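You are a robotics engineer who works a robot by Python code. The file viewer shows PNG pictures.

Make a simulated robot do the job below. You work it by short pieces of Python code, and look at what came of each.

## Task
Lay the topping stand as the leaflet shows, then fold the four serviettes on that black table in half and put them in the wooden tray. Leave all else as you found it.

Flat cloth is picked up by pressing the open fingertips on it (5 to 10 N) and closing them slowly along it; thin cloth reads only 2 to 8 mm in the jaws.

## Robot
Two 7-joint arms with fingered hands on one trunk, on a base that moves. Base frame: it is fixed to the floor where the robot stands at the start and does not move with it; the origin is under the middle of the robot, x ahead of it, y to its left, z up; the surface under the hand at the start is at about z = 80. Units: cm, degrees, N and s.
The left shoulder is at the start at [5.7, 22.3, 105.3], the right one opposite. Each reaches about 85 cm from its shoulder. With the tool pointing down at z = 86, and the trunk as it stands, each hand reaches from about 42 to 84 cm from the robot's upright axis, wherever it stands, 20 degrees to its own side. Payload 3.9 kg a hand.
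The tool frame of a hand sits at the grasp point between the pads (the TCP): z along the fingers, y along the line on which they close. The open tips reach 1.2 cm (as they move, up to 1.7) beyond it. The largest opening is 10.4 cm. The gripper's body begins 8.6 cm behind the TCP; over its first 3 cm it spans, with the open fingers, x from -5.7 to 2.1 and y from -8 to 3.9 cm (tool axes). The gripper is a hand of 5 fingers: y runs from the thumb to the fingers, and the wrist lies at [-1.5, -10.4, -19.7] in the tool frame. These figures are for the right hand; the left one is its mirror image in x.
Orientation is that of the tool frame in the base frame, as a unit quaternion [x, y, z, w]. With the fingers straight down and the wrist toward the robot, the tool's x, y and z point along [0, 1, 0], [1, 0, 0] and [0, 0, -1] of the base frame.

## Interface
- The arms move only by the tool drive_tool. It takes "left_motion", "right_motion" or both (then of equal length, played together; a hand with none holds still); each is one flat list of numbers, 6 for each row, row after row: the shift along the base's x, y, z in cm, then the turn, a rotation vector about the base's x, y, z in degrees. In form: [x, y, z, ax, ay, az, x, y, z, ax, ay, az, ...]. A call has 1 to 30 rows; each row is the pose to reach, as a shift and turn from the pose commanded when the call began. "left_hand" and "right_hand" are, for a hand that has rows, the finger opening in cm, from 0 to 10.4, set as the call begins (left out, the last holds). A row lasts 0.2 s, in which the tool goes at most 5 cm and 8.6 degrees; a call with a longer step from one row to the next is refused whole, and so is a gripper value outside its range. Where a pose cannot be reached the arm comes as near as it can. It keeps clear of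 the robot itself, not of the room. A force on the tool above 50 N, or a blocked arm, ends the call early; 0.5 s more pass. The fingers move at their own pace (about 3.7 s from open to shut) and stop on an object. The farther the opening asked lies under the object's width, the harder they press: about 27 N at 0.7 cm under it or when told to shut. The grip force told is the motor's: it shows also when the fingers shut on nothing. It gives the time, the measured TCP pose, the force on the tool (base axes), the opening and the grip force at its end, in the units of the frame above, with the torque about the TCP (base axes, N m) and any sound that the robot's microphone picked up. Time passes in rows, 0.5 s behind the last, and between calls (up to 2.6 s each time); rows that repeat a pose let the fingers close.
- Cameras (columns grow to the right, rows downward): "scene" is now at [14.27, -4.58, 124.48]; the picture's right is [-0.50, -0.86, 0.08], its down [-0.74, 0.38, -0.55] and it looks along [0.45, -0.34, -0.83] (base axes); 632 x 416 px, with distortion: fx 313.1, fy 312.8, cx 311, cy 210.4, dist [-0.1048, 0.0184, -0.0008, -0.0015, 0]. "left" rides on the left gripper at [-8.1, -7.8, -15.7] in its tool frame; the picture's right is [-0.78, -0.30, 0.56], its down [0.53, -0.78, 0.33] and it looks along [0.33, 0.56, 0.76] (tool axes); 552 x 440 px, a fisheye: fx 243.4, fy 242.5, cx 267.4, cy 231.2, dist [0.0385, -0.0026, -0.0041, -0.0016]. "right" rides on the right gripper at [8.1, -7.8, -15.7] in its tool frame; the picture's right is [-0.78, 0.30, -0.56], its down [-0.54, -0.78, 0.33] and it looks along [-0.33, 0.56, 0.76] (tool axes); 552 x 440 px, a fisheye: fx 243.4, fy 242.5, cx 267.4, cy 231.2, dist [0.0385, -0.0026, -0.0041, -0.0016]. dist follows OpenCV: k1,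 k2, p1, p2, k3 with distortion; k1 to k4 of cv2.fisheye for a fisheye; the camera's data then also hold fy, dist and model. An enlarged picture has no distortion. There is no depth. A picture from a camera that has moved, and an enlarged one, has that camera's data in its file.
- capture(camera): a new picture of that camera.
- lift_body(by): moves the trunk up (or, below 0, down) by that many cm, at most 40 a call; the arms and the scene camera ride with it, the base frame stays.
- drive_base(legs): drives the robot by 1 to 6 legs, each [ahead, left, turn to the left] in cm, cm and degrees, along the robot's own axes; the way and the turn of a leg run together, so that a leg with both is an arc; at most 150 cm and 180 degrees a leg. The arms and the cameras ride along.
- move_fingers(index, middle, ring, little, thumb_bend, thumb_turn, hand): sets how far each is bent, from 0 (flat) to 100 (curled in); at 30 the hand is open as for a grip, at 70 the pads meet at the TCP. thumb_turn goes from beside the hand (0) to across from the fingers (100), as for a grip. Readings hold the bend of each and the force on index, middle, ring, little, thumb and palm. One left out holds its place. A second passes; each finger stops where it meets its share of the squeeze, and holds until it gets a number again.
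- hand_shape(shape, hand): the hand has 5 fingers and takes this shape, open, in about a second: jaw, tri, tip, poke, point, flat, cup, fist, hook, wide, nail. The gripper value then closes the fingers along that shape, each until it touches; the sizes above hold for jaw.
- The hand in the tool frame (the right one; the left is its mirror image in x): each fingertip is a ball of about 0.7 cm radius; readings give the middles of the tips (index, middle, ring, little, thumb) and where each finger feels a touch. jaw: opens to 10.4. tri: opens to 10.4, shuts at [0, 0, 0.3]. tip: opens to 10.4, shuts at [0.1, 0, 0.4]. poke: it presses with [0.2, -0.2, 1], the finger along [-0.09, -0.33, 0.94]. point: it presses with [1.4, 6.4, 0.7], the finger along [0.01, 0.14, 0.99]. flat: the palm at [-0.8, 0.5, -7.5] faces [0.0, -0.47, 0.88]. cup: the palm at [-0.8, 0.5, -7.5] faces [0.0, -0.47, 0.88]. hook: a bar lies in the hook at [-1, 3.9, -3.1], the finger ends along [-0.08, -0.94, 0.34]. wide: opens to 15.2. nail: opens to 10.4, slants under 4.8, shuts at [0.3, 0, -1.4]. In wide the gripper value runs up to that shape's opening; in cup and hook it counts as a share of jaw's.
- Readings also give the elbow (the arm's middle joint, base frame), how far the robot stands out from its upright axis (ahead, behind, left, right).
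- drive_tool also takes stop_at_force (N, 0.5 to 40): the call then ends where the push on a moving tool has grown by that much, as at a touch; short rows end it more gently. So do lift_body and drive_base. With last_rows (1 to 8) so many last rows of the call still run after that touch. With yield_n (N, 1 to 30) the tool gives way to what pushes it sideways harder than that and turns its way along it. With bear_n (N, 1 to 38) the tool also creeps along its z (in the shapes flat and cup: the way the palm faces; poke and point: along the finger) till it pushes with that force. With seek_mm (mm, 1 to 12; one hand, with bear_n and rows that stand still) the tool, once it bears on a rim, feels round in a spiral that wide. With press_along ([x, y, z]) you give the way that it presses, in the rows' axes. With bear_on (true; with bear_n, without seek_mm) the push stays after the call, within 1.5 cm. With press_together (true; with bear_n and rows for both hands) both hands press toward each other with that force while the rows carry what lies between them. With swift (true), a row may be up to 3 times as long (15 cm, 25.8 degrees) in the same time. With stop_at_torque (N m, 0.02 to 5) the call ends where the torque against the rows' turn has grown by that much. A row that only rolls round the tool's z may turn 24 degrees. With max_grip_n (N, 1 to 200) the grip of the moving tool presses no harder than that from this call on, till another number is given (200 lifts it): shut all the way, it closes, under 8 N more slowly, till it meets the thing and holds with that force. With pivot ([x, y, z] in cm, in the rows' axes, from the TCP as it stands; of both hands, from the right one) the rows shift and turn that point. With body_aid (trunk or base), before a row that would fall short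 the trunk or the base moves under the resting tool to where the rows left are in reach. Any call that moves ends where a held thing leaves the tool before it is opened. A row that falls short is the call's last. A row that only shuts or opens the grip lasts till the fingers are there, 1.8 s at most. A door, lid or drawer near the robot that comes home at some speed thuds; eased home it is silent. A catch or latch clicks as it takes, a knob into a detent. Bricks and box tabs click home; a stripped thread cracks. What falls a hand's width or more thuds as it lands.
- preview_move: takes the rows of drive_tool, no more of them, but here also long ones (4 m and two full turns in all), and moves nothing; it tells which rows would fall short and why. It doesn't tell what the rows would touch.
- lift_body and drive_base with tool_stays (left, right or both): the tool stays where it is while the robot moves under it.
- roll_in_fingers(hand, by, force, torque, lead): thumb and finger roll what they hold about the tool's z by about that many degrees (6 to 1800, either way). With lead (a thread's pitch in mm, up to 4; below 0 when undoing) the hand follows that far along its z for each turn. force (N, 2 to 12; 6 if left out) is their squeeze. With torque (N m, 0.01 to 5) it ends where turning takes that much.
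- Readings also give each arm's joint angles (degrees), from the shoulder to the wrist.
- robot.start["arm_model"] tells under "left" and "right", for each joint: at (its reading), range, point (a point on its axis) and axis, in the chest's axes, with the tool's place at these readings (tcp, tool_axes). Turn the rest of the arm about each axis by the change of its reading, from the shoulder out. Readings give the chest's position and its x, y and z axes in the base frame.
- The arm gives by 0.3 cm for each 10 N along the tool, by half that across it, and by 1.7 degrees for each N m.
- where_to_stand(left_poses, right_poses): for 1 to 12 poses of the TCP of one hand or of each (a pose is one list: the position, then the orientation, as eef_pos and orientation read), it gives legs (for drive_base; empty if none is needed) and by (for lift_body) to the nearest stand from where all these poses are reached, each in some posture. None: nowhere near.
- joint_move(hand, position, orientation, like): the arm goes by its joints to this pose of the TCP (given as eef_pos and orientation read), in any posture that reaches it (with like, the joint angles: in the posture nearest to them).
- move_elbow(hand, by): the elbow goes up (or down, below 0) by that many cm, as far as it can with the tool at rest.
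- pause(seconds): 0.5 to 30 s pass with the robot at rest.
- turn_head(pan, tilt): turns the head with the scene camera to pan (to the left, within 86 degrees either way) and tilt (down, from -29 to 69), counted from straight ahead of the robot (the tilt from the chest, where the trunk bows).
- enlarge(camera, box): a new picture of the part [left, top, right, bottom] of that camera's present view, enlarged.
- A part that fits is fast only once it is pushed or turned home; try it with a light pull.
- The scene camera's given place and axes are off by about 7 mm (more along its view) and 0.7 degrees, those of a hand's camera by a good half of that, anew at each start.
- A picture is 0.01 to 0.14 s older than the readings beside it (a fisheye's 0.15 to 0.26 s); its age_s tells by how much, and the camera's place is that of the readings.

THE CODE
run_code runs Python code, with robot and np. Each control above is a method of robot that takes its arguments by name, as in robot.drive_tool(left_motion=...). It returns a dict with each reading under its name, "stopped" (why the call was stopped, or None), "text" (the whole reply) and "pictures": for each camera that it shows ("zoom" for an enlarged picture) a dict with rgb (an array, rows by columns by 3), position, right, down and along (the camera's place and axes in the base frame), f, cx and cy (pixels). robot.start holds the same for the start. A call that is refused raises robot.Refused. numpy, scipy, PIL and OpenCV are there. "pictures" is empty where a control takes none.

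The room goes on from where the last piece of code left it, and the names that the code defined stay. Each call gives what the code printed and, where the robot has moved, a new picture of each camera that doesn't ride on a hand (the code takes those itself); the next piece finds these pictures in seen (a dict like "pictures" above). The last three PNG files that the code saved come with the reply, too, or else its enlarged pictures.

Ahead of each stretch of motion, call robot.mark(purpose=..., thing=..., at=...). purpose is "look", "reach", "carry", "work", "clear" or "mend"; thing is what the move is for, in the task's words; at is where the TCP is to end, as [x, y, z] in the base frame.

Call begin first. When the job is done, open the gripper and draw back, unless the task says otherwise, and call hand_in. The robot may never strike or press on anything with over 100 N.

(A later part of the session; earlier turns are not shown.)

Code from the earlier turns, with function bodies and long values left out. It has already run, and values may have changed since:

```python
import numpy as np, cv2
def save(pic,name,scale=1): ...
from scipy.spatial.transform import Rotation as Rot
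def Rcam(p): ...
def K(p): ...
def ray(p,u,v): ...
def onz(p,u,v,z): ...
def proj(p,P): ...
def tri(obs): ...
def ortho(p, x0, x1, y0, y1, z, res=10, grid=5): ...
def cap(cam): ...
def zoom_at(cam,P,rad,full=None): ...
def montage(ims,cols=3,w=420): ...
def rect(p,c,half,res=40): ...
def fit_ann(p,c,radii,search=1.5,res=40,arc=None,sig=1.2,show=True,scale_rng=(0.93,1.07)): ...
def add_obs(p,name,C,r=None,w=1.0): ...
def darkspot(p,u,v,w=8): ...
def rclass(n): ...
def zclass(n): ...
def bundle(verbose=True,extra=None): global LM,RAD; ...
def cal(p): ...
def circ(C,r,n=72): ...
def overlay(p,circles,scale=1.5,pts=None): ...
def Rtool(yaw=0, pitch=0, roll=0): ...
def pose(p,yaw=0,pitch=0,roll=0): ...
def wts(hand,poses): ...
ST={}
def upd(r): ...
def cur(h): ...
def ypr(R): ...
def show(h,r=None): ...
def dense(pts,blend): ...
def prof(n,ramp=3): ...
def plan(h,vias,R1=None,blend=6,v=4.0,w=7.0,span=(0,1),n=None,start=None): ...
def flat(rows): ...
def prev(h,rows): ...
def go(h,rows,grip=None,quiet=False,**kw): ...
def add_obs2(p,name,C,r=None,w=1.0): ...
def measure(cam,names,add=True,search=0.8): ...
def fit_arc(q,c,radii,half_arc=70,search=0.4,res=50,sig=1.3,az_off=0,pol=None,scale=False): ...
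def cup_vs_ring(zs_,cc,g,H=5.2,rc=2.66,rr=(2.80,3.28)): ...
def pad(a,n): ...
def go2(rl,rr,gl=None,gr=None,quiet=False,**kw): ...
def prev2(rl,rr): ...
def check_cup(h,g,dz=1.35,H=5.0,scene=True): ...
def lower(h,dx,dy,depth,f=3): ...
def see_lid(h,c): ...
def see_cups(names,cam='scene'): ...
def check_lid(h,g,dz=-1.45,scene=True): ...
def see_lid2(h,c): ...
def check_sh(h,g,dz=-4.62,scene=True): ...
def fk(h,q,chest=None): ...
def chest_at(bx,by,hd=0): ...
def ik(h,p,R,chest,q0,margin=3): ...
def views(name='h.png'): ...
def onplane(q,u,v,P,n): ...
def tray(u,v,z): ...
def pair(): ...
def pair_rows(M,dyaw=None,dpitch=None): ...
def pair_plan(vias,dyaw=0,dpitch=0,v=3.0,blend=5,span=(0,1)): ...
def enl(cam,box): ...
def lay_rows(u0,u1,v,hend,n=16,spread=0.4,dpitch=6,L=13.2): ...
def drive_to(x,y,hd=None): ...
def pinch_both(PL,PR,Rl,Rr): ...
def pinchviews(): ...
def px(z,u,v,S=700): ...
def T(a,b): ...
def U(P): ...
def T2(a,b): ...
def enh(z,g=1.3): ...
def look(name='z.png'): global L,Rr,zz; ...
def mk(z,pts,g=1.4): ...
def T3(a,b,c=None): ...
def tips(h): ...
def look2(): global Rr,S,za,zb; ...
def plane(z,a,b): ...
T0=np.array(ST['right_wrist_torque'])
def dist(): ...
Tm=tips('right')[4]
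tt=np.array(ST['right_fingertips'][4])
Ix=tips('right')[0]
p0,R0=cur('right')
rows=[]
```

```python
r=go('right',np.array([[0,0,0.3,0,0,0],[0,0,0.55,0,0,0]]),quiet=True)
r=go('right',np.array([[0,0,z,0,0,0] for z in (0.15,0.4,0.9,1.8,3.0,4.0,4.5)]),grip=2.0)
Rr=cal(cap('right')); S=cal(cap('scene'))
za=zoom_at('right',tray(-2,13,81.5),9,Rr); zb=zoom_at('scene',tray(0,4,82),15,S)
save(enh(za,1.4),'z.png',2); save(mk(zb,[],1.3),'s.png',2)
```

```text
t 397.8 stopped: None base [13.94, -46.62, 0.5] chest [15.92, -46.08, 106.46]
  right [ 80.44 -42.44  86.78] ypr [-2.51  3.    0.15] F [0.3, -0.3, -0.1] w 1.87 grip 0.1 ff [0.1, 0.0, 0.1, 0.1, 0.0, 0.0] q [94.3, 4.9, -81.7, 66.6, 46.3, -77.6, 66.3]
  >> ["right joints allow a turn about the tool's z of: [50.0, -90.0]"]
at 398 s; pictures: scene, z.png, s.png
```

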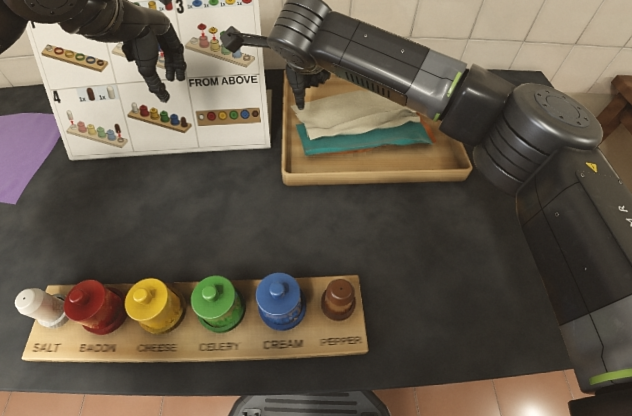

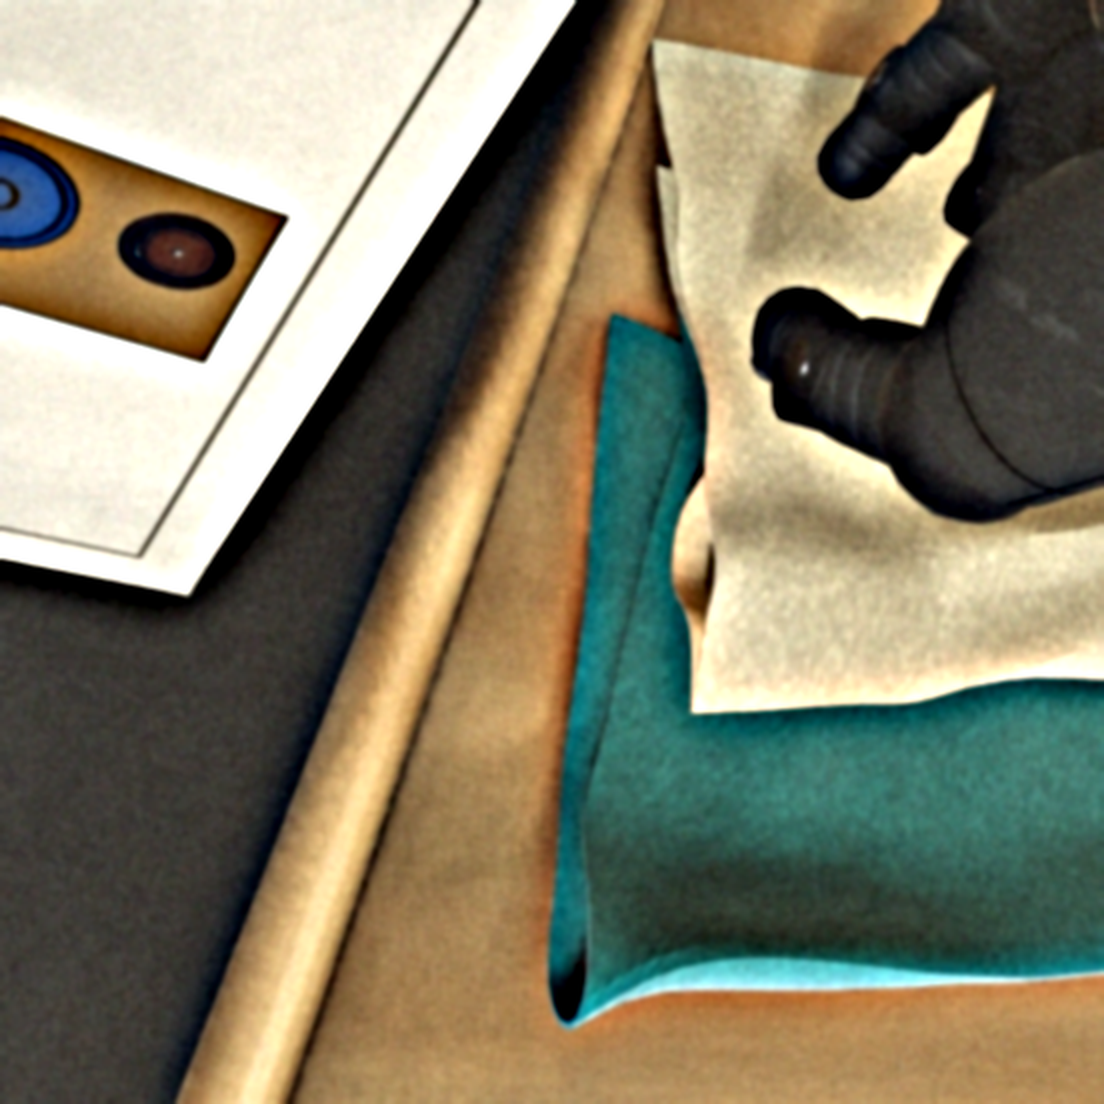

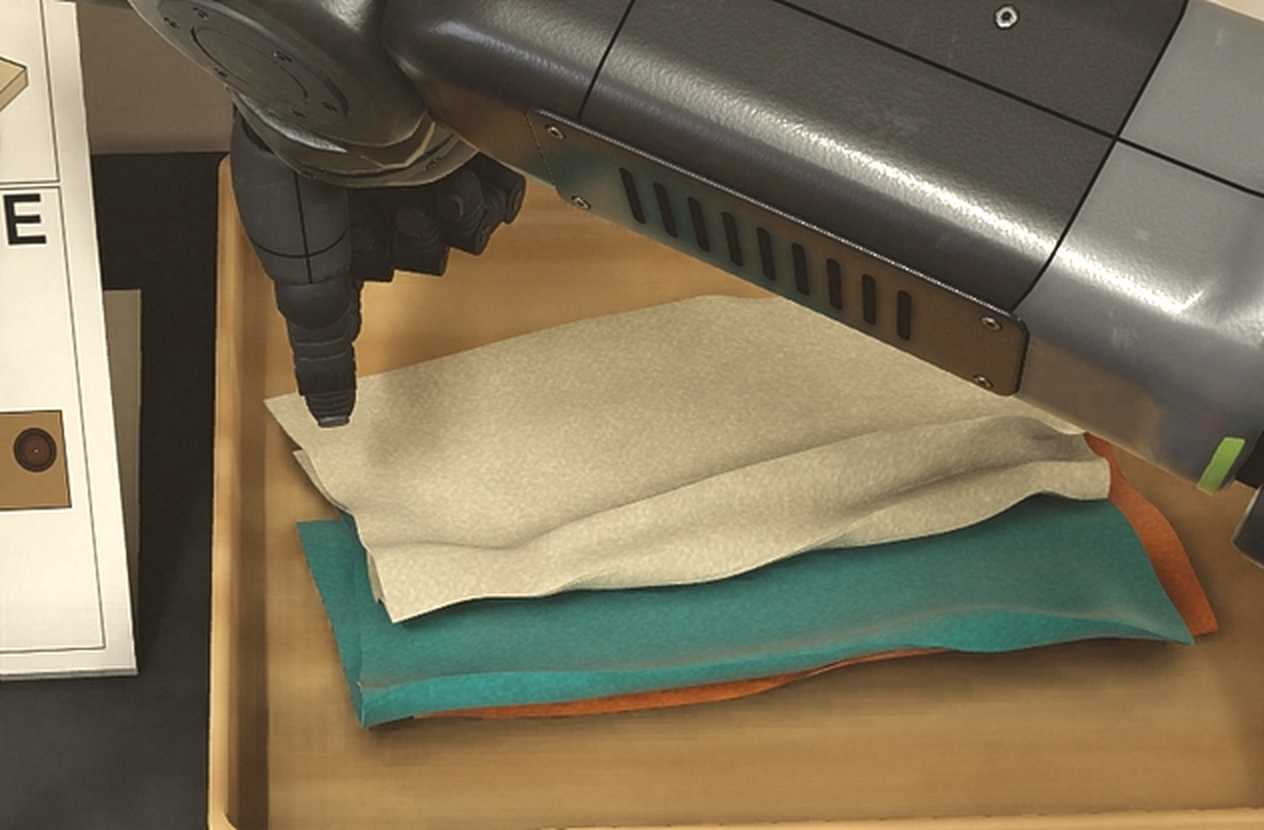

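```python
pts={'low corner':(612,315,81.0),'crease end':(567,1025,81.3),'cream low':(657,167,81.2),'cream top':(654,41,81.0),'cream lip':(693,712,82.5),'cream far edge':(865,77,81.0)}
for n_,(a,b,h) in pts.items(): print(n_,U(onz(za,a/2,b/2,h)))
for n_,(a,b,h) in {'low corner':(298,523,81.1),'crease L':(365,727,81.2),'crease R':(1192,642,81.2),'cream FL':(264,400,81.0),'cream low':(293,451,81.2)}.items(): print('scene',n_,U(onz(zb,a/2,b/2,h)))
```

```text
low corner [-0.7 15.1 81. ]
crease end [-11.2  12.5  81.3]
cream low [ 2.5 15.2 81.2]
cream top [ 5.4 16.1 81. ]
cream lip [-6.9 12.2 82.5]
cream far edge [ 7.2 10.6 81. ]
scene low corner [-1.7 15.4 81.1]
scene crease L [-10.5  13.5  81.2]
scene crease R [ -8.  -11.5  81.2]
scene cream FL [ 4.4 16.4 81. ]
scene cream low [ 1.6 15.5 81.2]
at 398 s; pictures: none, as the robot has not moved
```

```python
Rc=Rtool(20,12,0); tt=np.array([-0.05,-2.2,0.3])
Th=tray(5.65,13.0,82.0); P=Th-Rc@tt
robot.mark(purpose='mend',thing='cream serviette',at=[round(float(x),1) for x in P])
rows=plan('right',[[P[0]-0.5,P[1],85.3],P],Rc,v=1.6,blend=3,span=(0,0.55)); print(len(rows))
p0,R0=cur('right')
for w in rows: 
    c=p0+w[:3]+Rot.from_rotvec(w[3:],degrees=True).as_matrix()@R0@np.array([8.1,-7.8,-15.7]); print(np.round(c,1),round((73.1+0.52*(c[2]-79.8)-c[0])*0.887,1),end='; ')
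r=prev('right',rows); assert 'every row is in reach' in r['text']
r=go('right',np.vstack([rows,rows[-1:]]),grip=3.0); F0=np.array(ST['right_contact_force']); T0=np.array(ST['right_wrist_torque'])
print([U(t) for t in tips('right')[[0,4]]])
def look3():
    global Rr,S,za,zb
    Rr=cal(cap('right')); S=cal(cap('scene'))
    za=zoom_at('right',tray(1,13,82),8,Rr); zb=zoom_at('scene',tray(1,11,82.5),10,S)
    save(montage([mk(za,[],1.4),mk(zb,[],1.4)],2,700),'z.png')
look3()
```

```text
10
[ 72.2 -34.1 102. ] 11.1; [ 72.1 -34.6 101.7] 11.0; [ 72.  -35.3 101.2] 10.8; [ 72.  -36.4 100.5] 10.5; [ 72.2 -37.5  99.7] 10.0; [ 73.  -37.8  99.1] 8.9; [ 74.  -37.7  98.2] 7.7; [ 74.6 -37.7  97.3] 6.8; [ 74.8 -37.7  96.7] 6.3; [ 74.8 -37.7  96.5] 6.2; preview right 10 every row is in reach
right fingertips at the last pose, as now bent (base frame): [[89.3, -41.0, 82.7], [86.9, -42.9, 87.3], [87.0, -44.6, 88.0], [87.1, -45.7, 88.7], [86.2, -42.2, 82.1]]
t 400.7 stopped: None base [13.94, -46.62, 0.5] chest [15.92, -46.08, 106.5]
  right [ 87.81 -41.59  82.74] ypr [20.06 12.04  0.01] F [-0.2, -0.4, -0.2] w 2.86 grip 0.1 ff [0.1, 0.0, 0.1, 0.0, 0.1, 0.1] q [89.2, 3.5, -81.4, 49.7, 50.5, -46.7, 36.8]
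  >> ["right joints allow a turn about the tool's z of: [50.0, -40.0]"]
[array([ 9.8, 14.2, 82.8]), array([ 5.6, 13.1, 81.9])]
at 401 s; pictures: scene, z.png
```

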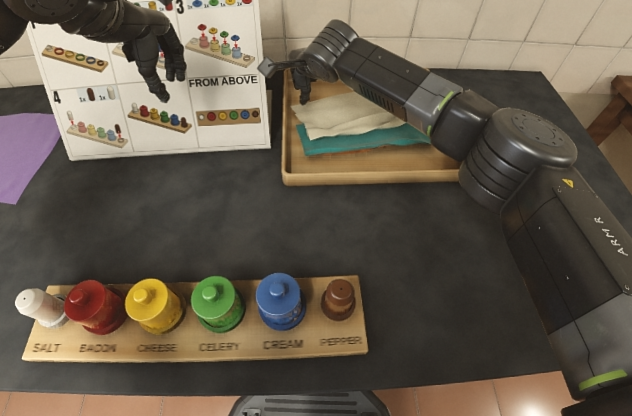

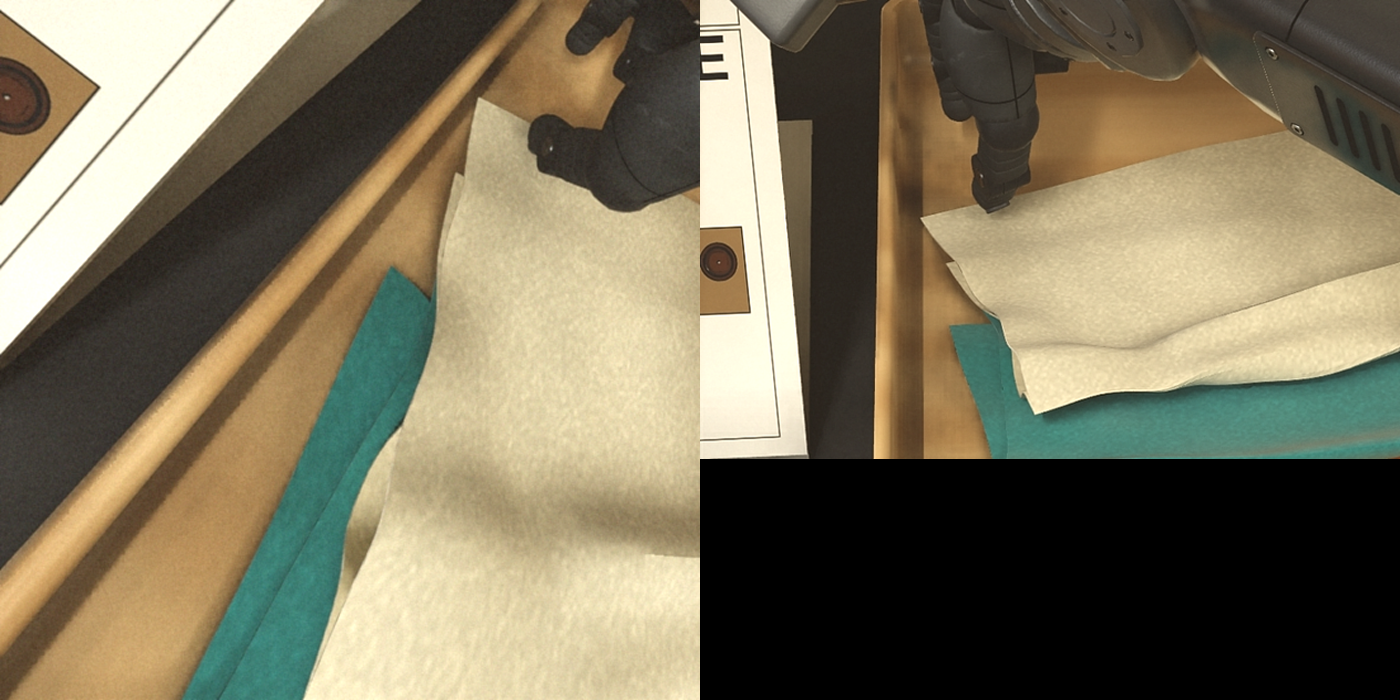

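```python
ev=tray(-0.96,-0.29,0)-tray(0,0,0)
r=go('right',np.array([np.r_[ev*0.25+[0,0,-0.1],0,0,0]]+[np.r_[ev*0.35+[0,0,-0.3],0,0,0]]*3),bear_n=2.5,press_along=[0,0,-1])
print(tips('right')[4])
r=go('right',np.array([np.r_[ev*s,0,0,0] for s in (0.3,0.7,1.1,1.5,1.8,2.0)]),bear_n=2.5,press_along=[0,0,-1])
print([U(t) for t in tips('right')[[0,4]]])
look3()
```

```text
t 402.1 stopped: None base [13.94, -46.62, 0.5] chest [15.84, -46.09, 106.51]
  right [ 87.48 -41.74  82.36] ypr [20.07 12.13  0.08] F [-0.8, -0.3, 4.3] w 2.75 grip 0.2 ff [0.0, 0.1, 0.1, 0.0, 0.0, 0.1] q [88.6, 4.1, -81.5, 50.9, 49.8, -46.8, 37.6]
  >> ["right joints allow a turn about the tool's z of: [60.0, -40.0]"]
[ 85.5  -42.42  81.52]
t 403.6 stopped: None base [13.94, -46.62, 0.5] chest [15.87, -46.1, 106.5]
  right [ 85.62 -42.47  82.39] ypr [20.06 12.04  0.01] F [0.7, 0.1, 3.1] w 2.75 grip 0.0 ff [0.0, 0.0, 0.0, 0.1, 0.1, 0.1] q [87.9, 8.5, -81.8, 60.0, 46.5, -49.7, 42.5]
  >> ["right joints allow a turn about the tool's z of: [70.0, -50.0]"]
[array([ 7.6, 13.5, 82.5]), array([ 3.3, 12.2, 81.6])]
at 404 s; pictures: scene, z.png
```

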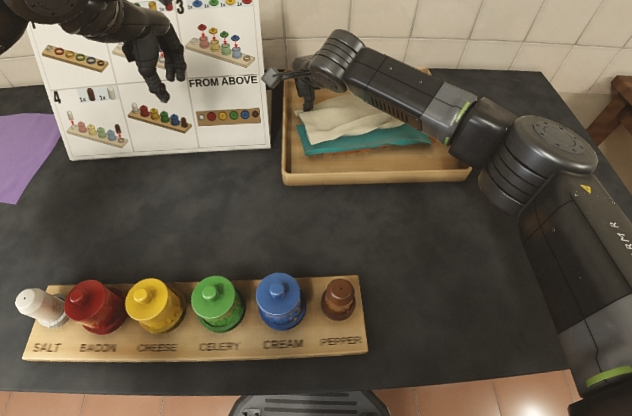

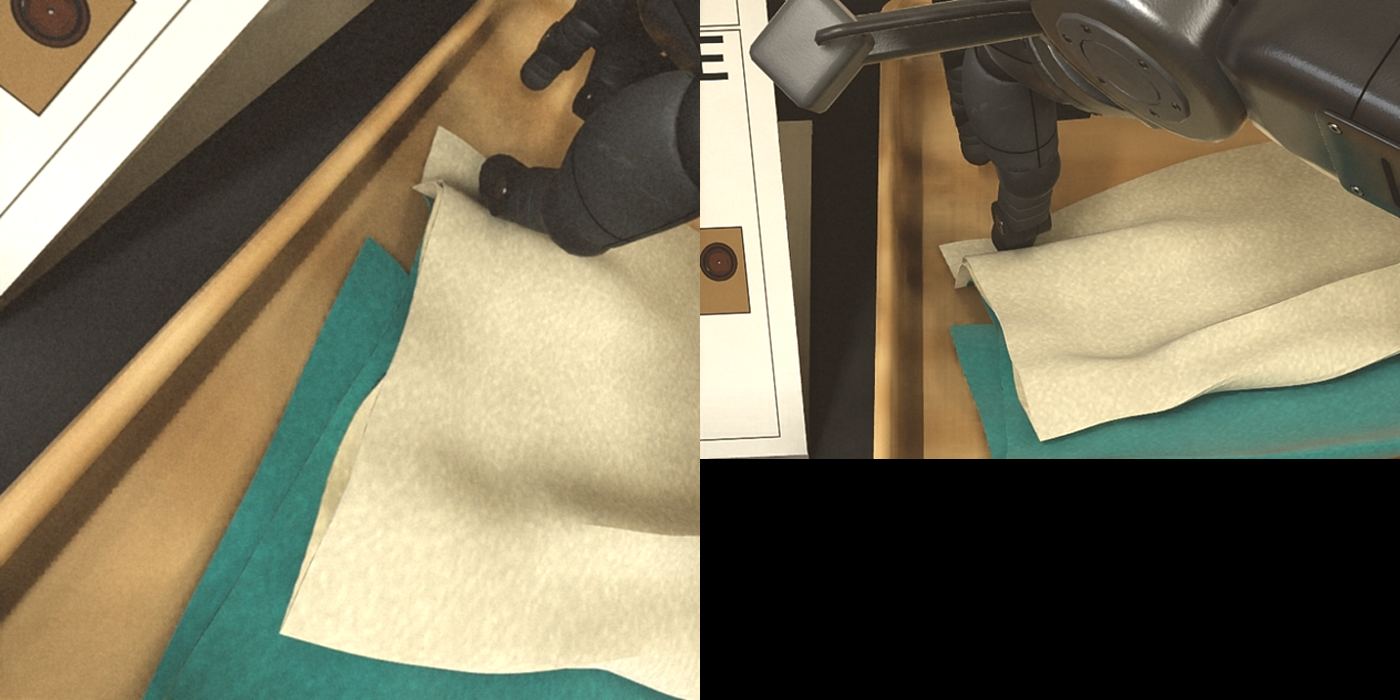

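```python
ev2=tray(1.0,0.0,0)-tray(0,0,0)
r=go('right',np.array([np.r_[ev2*s,0,0,0] for s in (0.4,0.9,1.4,1.8,2.0)]),bear_n=2.5,press_along=[0,0,-1])
r=go('right',np.array([[0,0,0.5,0,0,0],[-0.2,0,1.5,0,0,0],[-1,0,2.8,0,0,0],[-2.2,0,3.5,0,0,0],[-3,0,3.6,0,0,0]]))
look3()
```

```text
t 405.1 stopped: None base [13.94, -46.62, 0.5] chest [15.9, -46.09, 106.49]
  right [ 87.54 -42.35  82.41] ypr [19.9  11.95 -0.03] F [-0.4, -0.5, 1.2] w 2.84 grip 0.0 ff [0.0, 0.0, 0.0, 0.0, 0.0, 0.0] q [88.4, 5.1, -80.8, 51.7, 49.7, -47.2, 37.0]
  >> ["right joints allow a turn about the tool's z of: [60.0, -40.0]"]
t 406.5 stopped: None base [13.94, -46.62, 0.5] chest [15.91, -46.1, 106.5]
  right [ 84.64 -42.38  85.98] ypr [19.9  12.11 -0.06] F [0.0, -0.2, -0.2] w 2.81 grip 0.1 ff [0.0, 0.0, 0.0, 0.0, 0.0, 0.1] q [90.3, 9.9, -79.6, 64.7, 47.3, -54.7, 43.1]
  >> ["right joints allow a turn about the tool's z of: [70.0, -60.0]"]
at 407 s; pictures: scene, z.png
```

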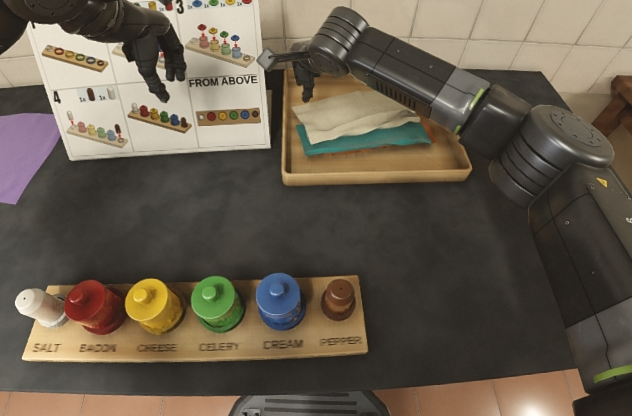

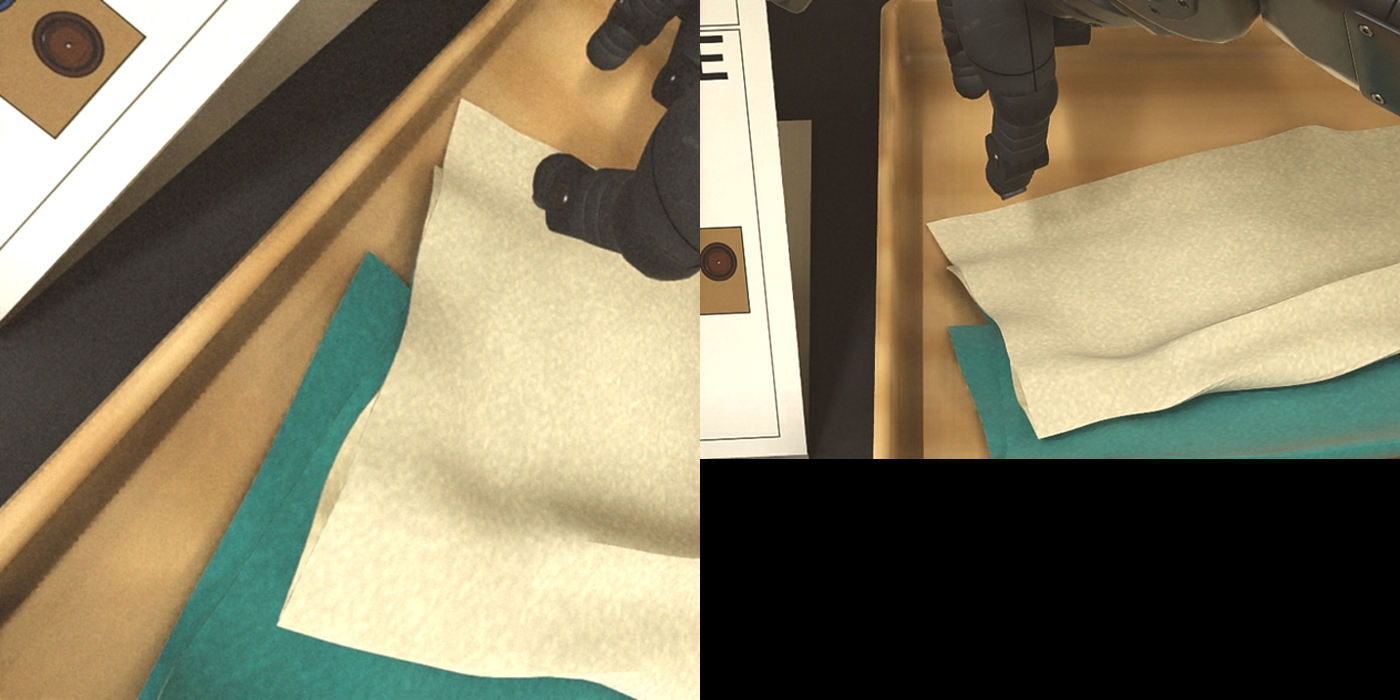

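```python
robot.mark(purpose='reach',thing='purple serviette',at=[70.5,25.3,81.2])
Rr_=Rtool(1.5+3.5,1.0,0); PR=np.array([68.9,-43.2,98.5])
rows=plan('right',[[76,-43.5,92],PR],Rr_,v=3.2,blend=5,span=(0.3,1))
p0,R0=cur('right')
print([round((73.1+0.52*(c[2]-79.8)-c[0])*0.887,1) for c in [p0+w[:3]+Rot.from_rotvec(w[3:],degrees=True).as_matrix()@R0@np.array([8.1,-7.8,-15.7]) for w in rows]])
r=prev('right',rows); assert 'every row is in reach' in r['text']
r=go('right',rows,grip=6)
r=upd(robot.hand_shape(shape='tri',hand='right'))
S=cal(cap('scene')); zt2=zoom_at('scene',tray(0,0,82),18,S); save(mk(zt2,[],1.3),'s.png',2)
r=drive_to(8,7)
```

```text
[np.float64(11.0), np.float64(12.4), np.float64(14.8), np.float64(17.4), np.float64(19.8), np.float64(22.0), np.float64(24.2), np.float64(25.9), np.float64(26.9), np.float64(27.3)]
preview right 10 every row is in reach
right fingertips at the last pose, as now bent (base frame): [[71.1, -43.0, 98.1], [68.6, -44.1, 103.2], [68.3, -45.7, 104.0], [68.3, -46.8, 104.7], [66.6, -43.4, 98.1]]
t 409.0 stopped: None base [13.94, -46.62, 0.5] chest [15.91, -46.11, 106.42]
  right [ 68.89 -43.14  98.55] ypr [ 5.19  0.97 -0.04] F [0.6, -0.5, -0.4] w 5.96 grip 0.1 ff [0.1, 0.0, 0.0, 0.1, 0.0, 0.1] q [103.8, 13.3, -73.6, 93.3, 58.8, -95.4, 69.1]
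  >> ["right joints allow a turn about the tool's z of: [90.0, -140.0]"]
t 414.2 stopped: None base [8.64, 7.66, 0.2] chest [10.18, 7.63, 106.42]
  left [62.81 29.86 98.46] ypr [-2.43  1.13  0.35] F [0.4, 0.0, 0.2] w 3.04 grip 0.0 ff [0.0, 0.0, 0.0, 0.1, 0.0, 0.1] q [106.6, 53.4, -76.7, 109.0, 70.1, -83.7, 52.1]
  right [63.2  10.22 98.52] ypr [4.95 1.06 0.2 ] F [0.2, -0.2, -0.3] w 9.68 grip 0.0 ff [0.0, 0.0, 0.1, 0.0, 0.0, 0.0] q [103.7, 13.5, -73.5, 93.4, 58.8, -95.3, 69.0]
at 414 s; pictures: scene, s.png
```

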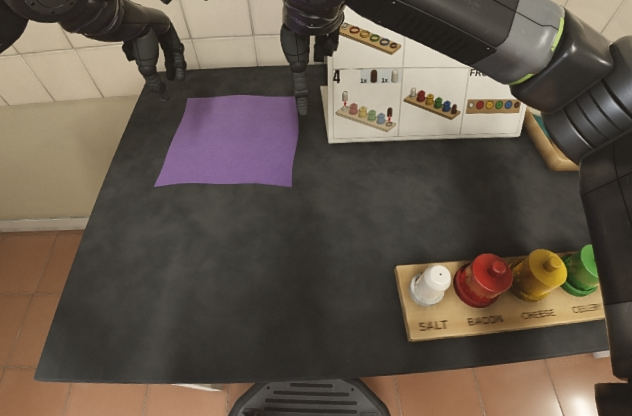

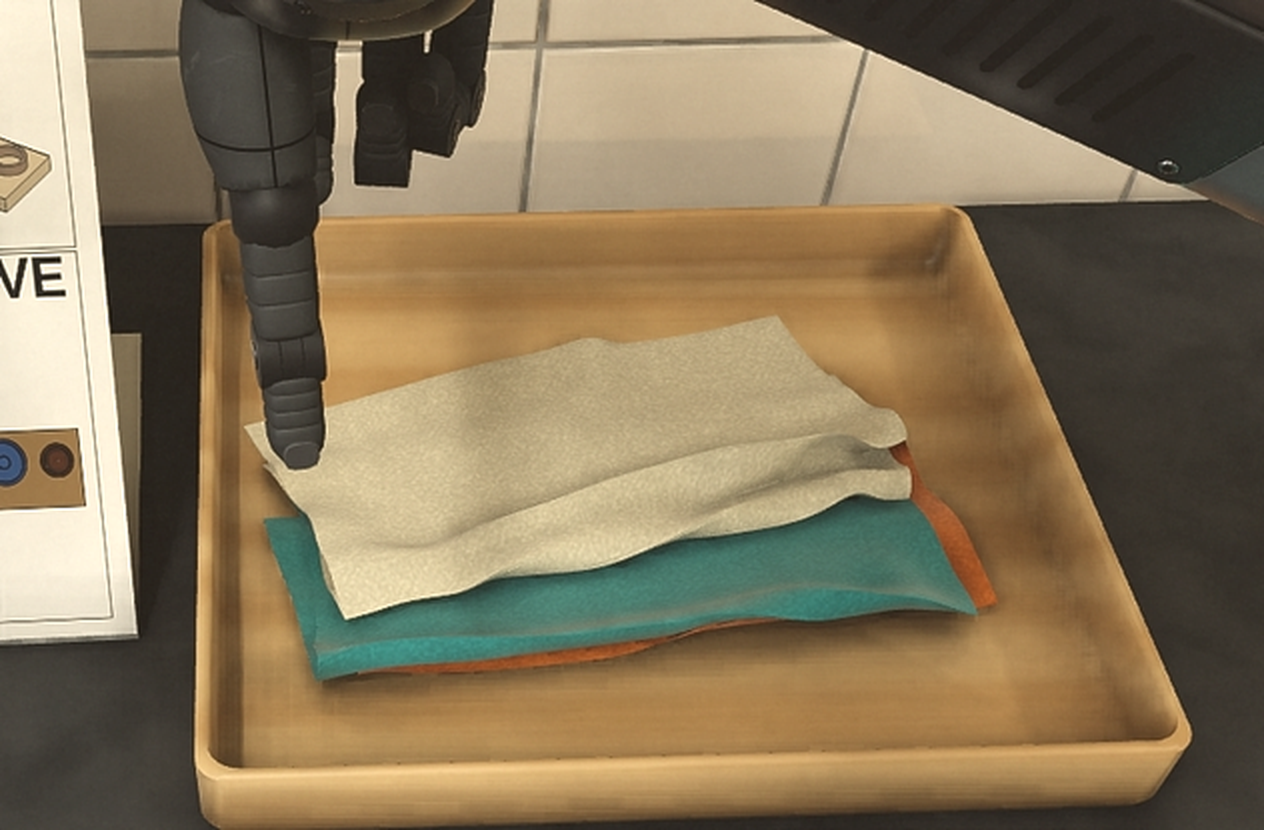

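```python
for n_,(a,b,h) in {'cream FR':(777,316,81.0),'step':(836,376,81.3),'up ridge':(905,440,82.5),'low ridge':(910,497,81.8),'cream FL':(245,427,81.0),'low FL':(264,465,81.2),'lip':(346,618,82.2),'bump':(595,338,81.0)}.items(): print(n_,U(onz(zt2,a/2,b/2,h)))
crop=zt2['rgb'][140:270,360:490]; save(enh({'rgb':cv2.resize(crop,None,fx=6,fy=6,interpolation=cv2.INTER_CUBIC)},1.2),'c.png')
S=cal(cap('scene')); L=cal(cap('left')); Rr=cal(cap('right'))
zs=zoom_at('scene',[70.5,25.3,80.4],21,S); zl=zoom_at('left',[70.5,25.3,80.4],20,L); zr=zoom_at('right',[70.5,25.3,80.4],20,Rr)
ims=[ortho(q,53,88,8,43,80.35,res=14) for q in (zs,L,Rr)]
save(np.clip(np.hstack(ims)*1.3,0,255).astype(np.uint8),'o.png')
```

```text
cream FR [10.6 -7.4 81. ]
step [ 5.9 -9.  81.3]
up ridge [  0.3 -10.3  82.5]
low ridge [ -2.2 -10.2  81.8]
cream FL [ 4.  16.2 81. ]
low FL [ 1.4 15.4 81.2]
lip [-8.4 12.4 82.2]
bump [ 9.3  0.8 81. ]
at 417 s; pictures: c.png, o.png
```

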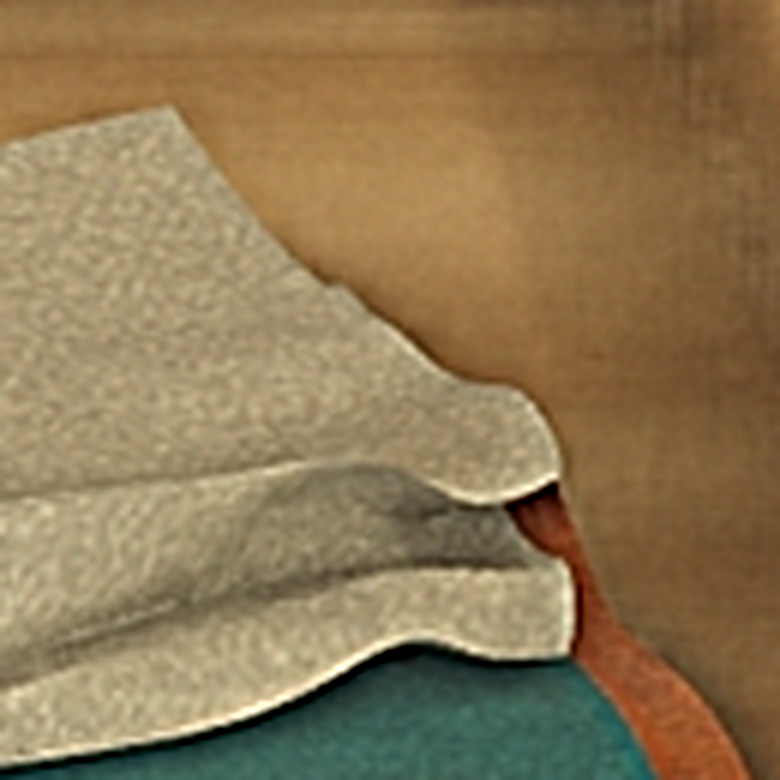

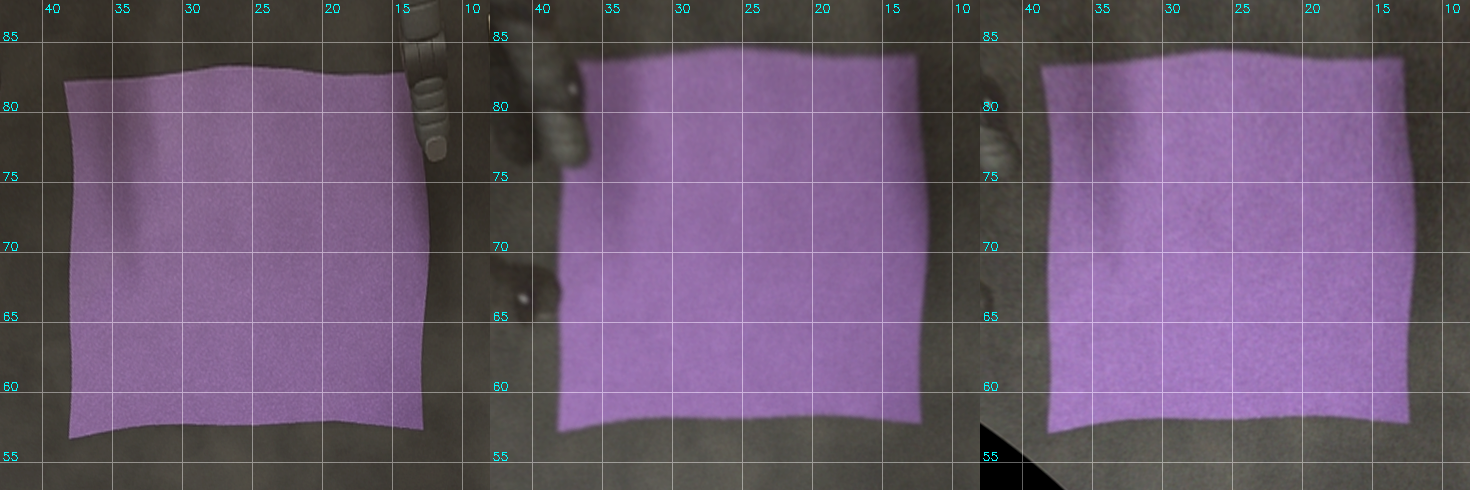

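```python
robot.mark(purpose='mend',thing='cream serviette',at=[82,-64,84])
r=drive_to(15.5,-62)
S=cal(cap('scene')); L=cal(cap('left')); Rr=cal(cap('right'))
zt=zoom_at('scene',tray(0,0,82),18,S); save(mk(zt,[],1.3),'s.png',2)
zz=[zoom_at('scene',tray(5,-9,81.5),6,S),zoom_at('right',tray(5,-9,81.5),6,Rr),zoom_at('left',tray(5,-9,81.5),6,L)]
save(montage([enh(z,1.15) for z in zz],3,520),'z.png')
```

```text
t 420.8 stopped: None base [15.16, -60.5, 0.2] chest [17.01, -60.22, 106.42]
  left [ 69.57 -37.75  98.39] ypr [-2.27  1.05  0.1 ] F [0.1, 0.3, 0.1] w 3.04 grip 0.0 ff [0.1, 0.0, 0.0, 0.0, 0.0, 0.0] q [106.5, 53.5, -76.7, 109.0, 70.1, -83.6, 52.1]
  right [ 69.99 -57.35  98.5 ] ypr [ 5.19  0.97 -0.04] F [0.2, -0.4, 0.0] w 9.68 grip 0.1 ff [0.0, 0.1, 0.0, 0.1, 0.1, 0.0] q [103.7, 13.4, -73.6, 93.3, 58.7, -95.4, 69.1]
at 422 s; pictures: scene, s.png, z.png
```

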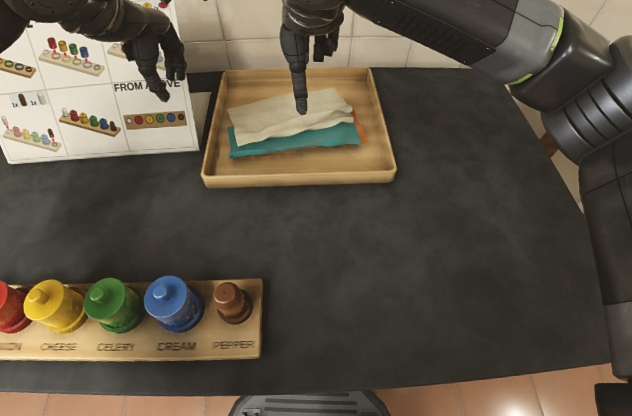

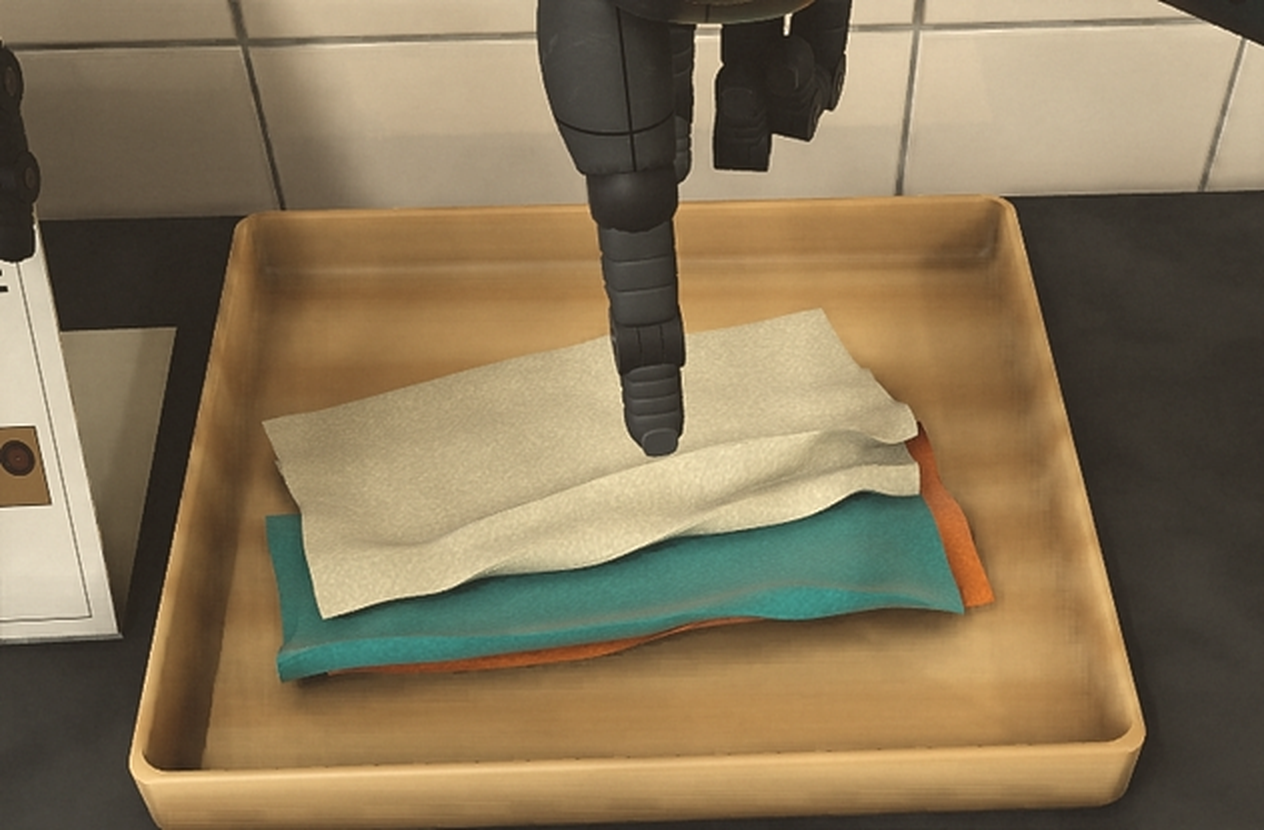

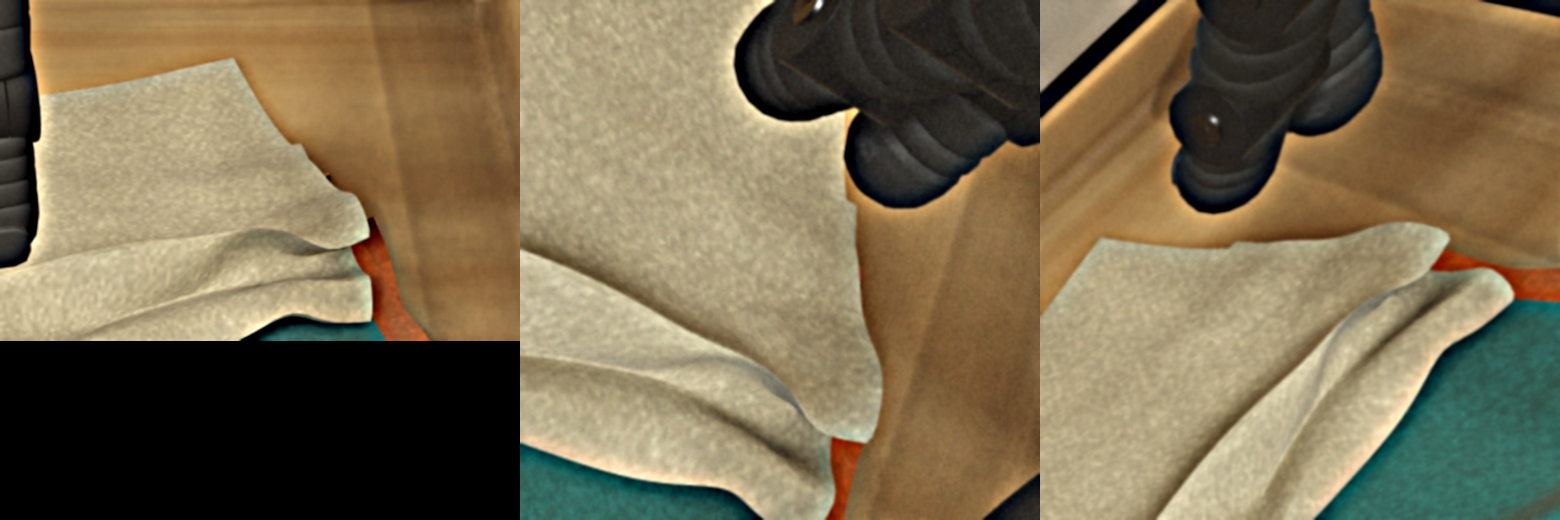

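```python
def P3(z,u,v,h,off=0): k=z['rgb'].shape[1]/520; return onz(z,(u-off)*k,v*k,h)
for h in (81.1,81.4):
    A=P3(zz[2],1100,238,81.0,1040); B=P3(zz[2],1232,241,h,1040); print('left',U(A),U(B),np.linalg.norm(A-B))
    A=P3(zz[0],234,58,81.0); B=P3(zz[0],302,144,h); print('scene',U(A),U(B),np.linalg.norm(A-B))
print(U(P3(zz[1],856,204,81.1,520)))
ims=[ortho(q,66,96,-72,-38,81.3,res=19,grid=0) for q in (L,Rr)]
zl=zoom_at('left',tray(0,2,81.5),16,L); zr=zoom_at('right',tray(0,2,81.5),16,Rr)
ims=[ortho(q,66,96,-72,-38,81.5,res=20,grid=5) for q in (zl,zr)]
save(np.clip(np.hstack(ims)*1.3,0,255).astype(np.uint8),'o.png')
```

```text
left [12.4 -8.7 81. ] [  8.  -10.4  81.1] 4.707848047006577
scene [10.7 -7.9 81. ] [ 6.3 -9.6 81.1] 4.667577685509883
left [12.4 -8.7 81. ] [  7.8 -10.2  81.4] 4.894797567614769
scene [10.7 -7.9 81. ] [ 5.9 -9.5 81.4] 5.028894821550383
[ 7.1 -9.9 81.1]
at 424 s; pictures: o.png
```

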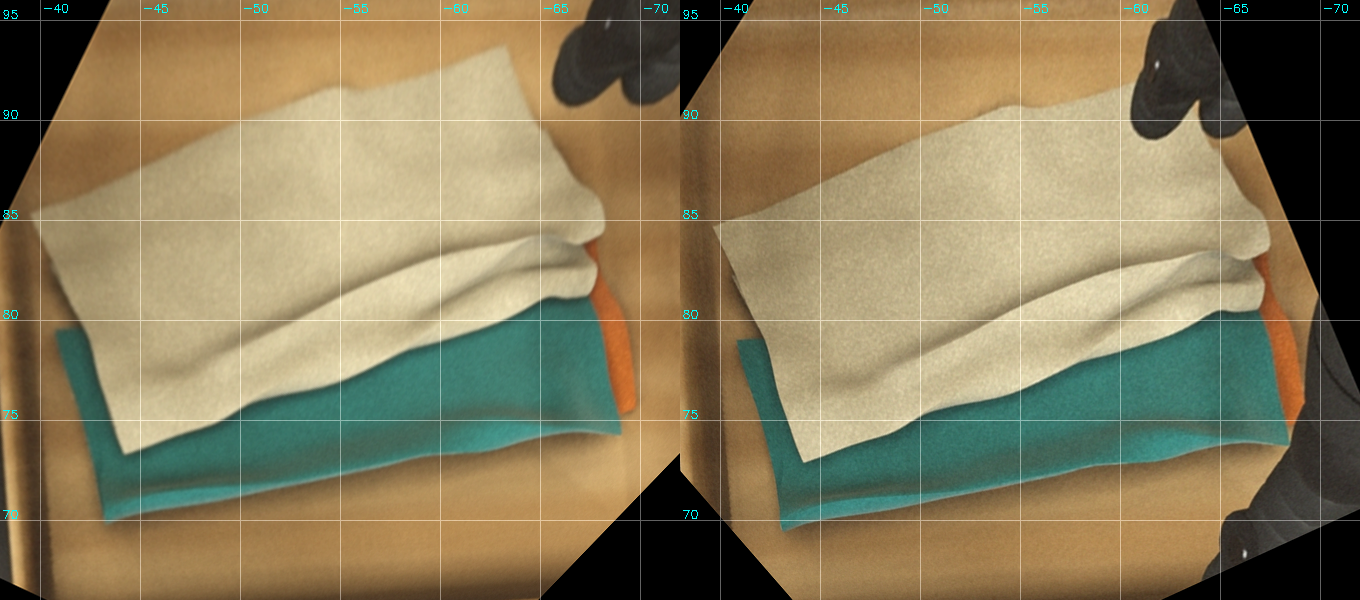

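```python
Rr_=Rtool(18,0,0); PR=np.array([90.0,-61.3,84.5])
robot.mark(purpose='mend',thing='cream serviette',at=[90.0,-61.3,81.9])
rows=plan('right',[[86,-61,91],PR],Rr_,v=3.0,blend=6); print(len(rows))
r=prev('right',rows); assert 'every row is in reach' in r['text']
r=go('right',rows,grip=2.9)
print(ST['right_fingertips'])
Rr=cal(cap('right')); S=cal(cap('scene'))
za=zoom_at('right',[90,-61.3,82],6,Rr); zb=zoom_at('scene',[90,-61.3,82.5],8,S)
tp=tips('right')[[0,1,4]]; pts=list(tp)+[np.r_[t[:2],81.0] for t in tp]
save(montage([mk(za,pts,1.3),mk(zb,pts,1.3)],2,700),'z.png')
```

```text
12
preview right 12 every row is in reach
right fingertips at the last pose, as now bent (base frame): [[95.4, -58.7, 84.2], [95.9, -60.5, 84.1], [90.1, -64.0, 90.0], [90.4, -65.1, 90.6], [84.4, -63.2, 84.2]]
t 427.1 stopped: None base [15.16, -60.52, 0.2] chest [17.04, -60.33, 106.46]
  right [ 90.02 -61.45  84.39] ypr [17.98  0.03  0.16] F [0.3, -0.4, 0.4] w 3.11 grip 0.1 ff [0.0, 0.0, 0.0, 0.0, 0.0, 0.0] q [92.7, -0.9, -72.2, 31.4, 62.3, -57.6, 15.5]
  >> ["right joints allow a turn about the tool's z of: [30.0, -10.0]"]
[[0.86, 2.19, 0.43], [-0.92, 2.19, 0.38], [-2.42, -0.71, -5.41], [-3.72, -0.76, -6.25], [-0.04, -2.27, 0.31]]
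at 427 s; pictures: scene, z.png
```

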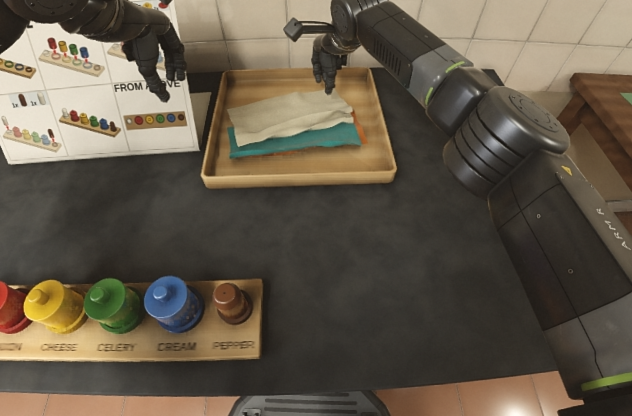

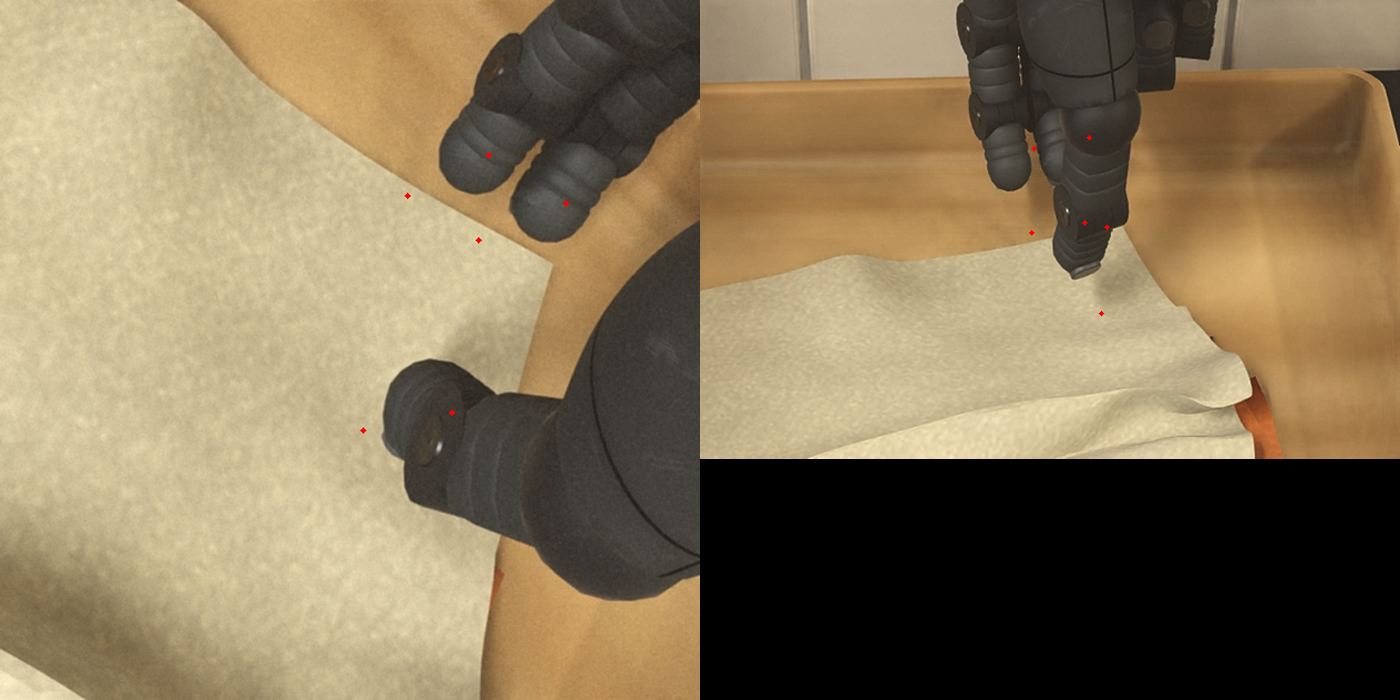

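```python
PR=np.array([89.8,-61.45,82.25])
rows=plan('right',[PR],Rtool(18,0,0),n=3); r=prev('right',rows); assert 'every row is in reach' in r['text']
r=go('right',rows,quiet=True)
r=go('right',np.array([[0,0,-0.2,0,0,0]]+[[0,0,-0.3,0,0,0]]*3),bear_n=5)
r=go('right',np.zeros((4,6)),grip=0,bear_n=5,max_grip_n=12)
print(ST['right_fingertips'])
def lookR(rad=5):
    global Rr,S,L,za,zb,zc
    Rr=cal(cap('right')); S=cal(cap('scene')); L=cal(cap('left')); P=cur('right')[0]
    za=zoom_at('right',P,rad,Rr); zb=zoom_at('scene',tray(2,2,83),18,S); zc=zoom_at('left',P,rad+2,L)
    save(montage([mk(za,[],1.3),mk(zc,[],1.3)],2,650),'z.png'); save(mk(zb,[],1.3),'s.png',2)
lookR()
```

```text
preview right 3 every row is in reach
right fingertips at the last pose, as now bent (base frame): [[91.7, -60.0, 81.9], [92.2, -61.6, 81.9], [89.9, -64.0, 87.8], [90.2, -65.2, 88.5], [87.6, -62.1, 82.0]]
t 429.4 stopped: None base [15.16, -60.52, 0.2] chest [16.94, -60.33, 106.47]
  right [ 89.77 -61.37  81.94] ypr [17.98  0.12  0.23] F [0.1, -0.9, 6.7] w 2.92 grip 0.1 ff [0.0, 0.0, 0.0, 0.1, 0.0, 0.1] q [90.3, -1.0, -72.3, 31.4, 61.0, -55.6, 15.9]
  >> ["right joints allow a turn about the tool's z of: [30.0, -10.0]"]
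t 432.5 stopped: None base [15.16, -60.52, 0.2] chest [16.95, -60.33, 106.46]
  right [ 89.79 -61.38  81.94] ypr [17.82  0.21  0.3 ] F [-1.1, -0.2, 4.3] w 0.0 grip 12.3 ff [0.0, 0.0, 0.0, 0.2, 0.1, 0.0] q [90.2, -0.7, -72.3, 31.9, 60.8, -55.5, 16.2]
  >> ["right joints allow a turn about the tool's z of: [30.0, -10.0]"]
[[0.91, 0.13, 0.44], [-1.08, 0.02, 0.44], [-2.47, -0.69, -6.37], [-3.64, -0.72, -6.95], [0.01, -0.35, 0.29]]
at 433 s; pictures: scene, z.png, s.png
```

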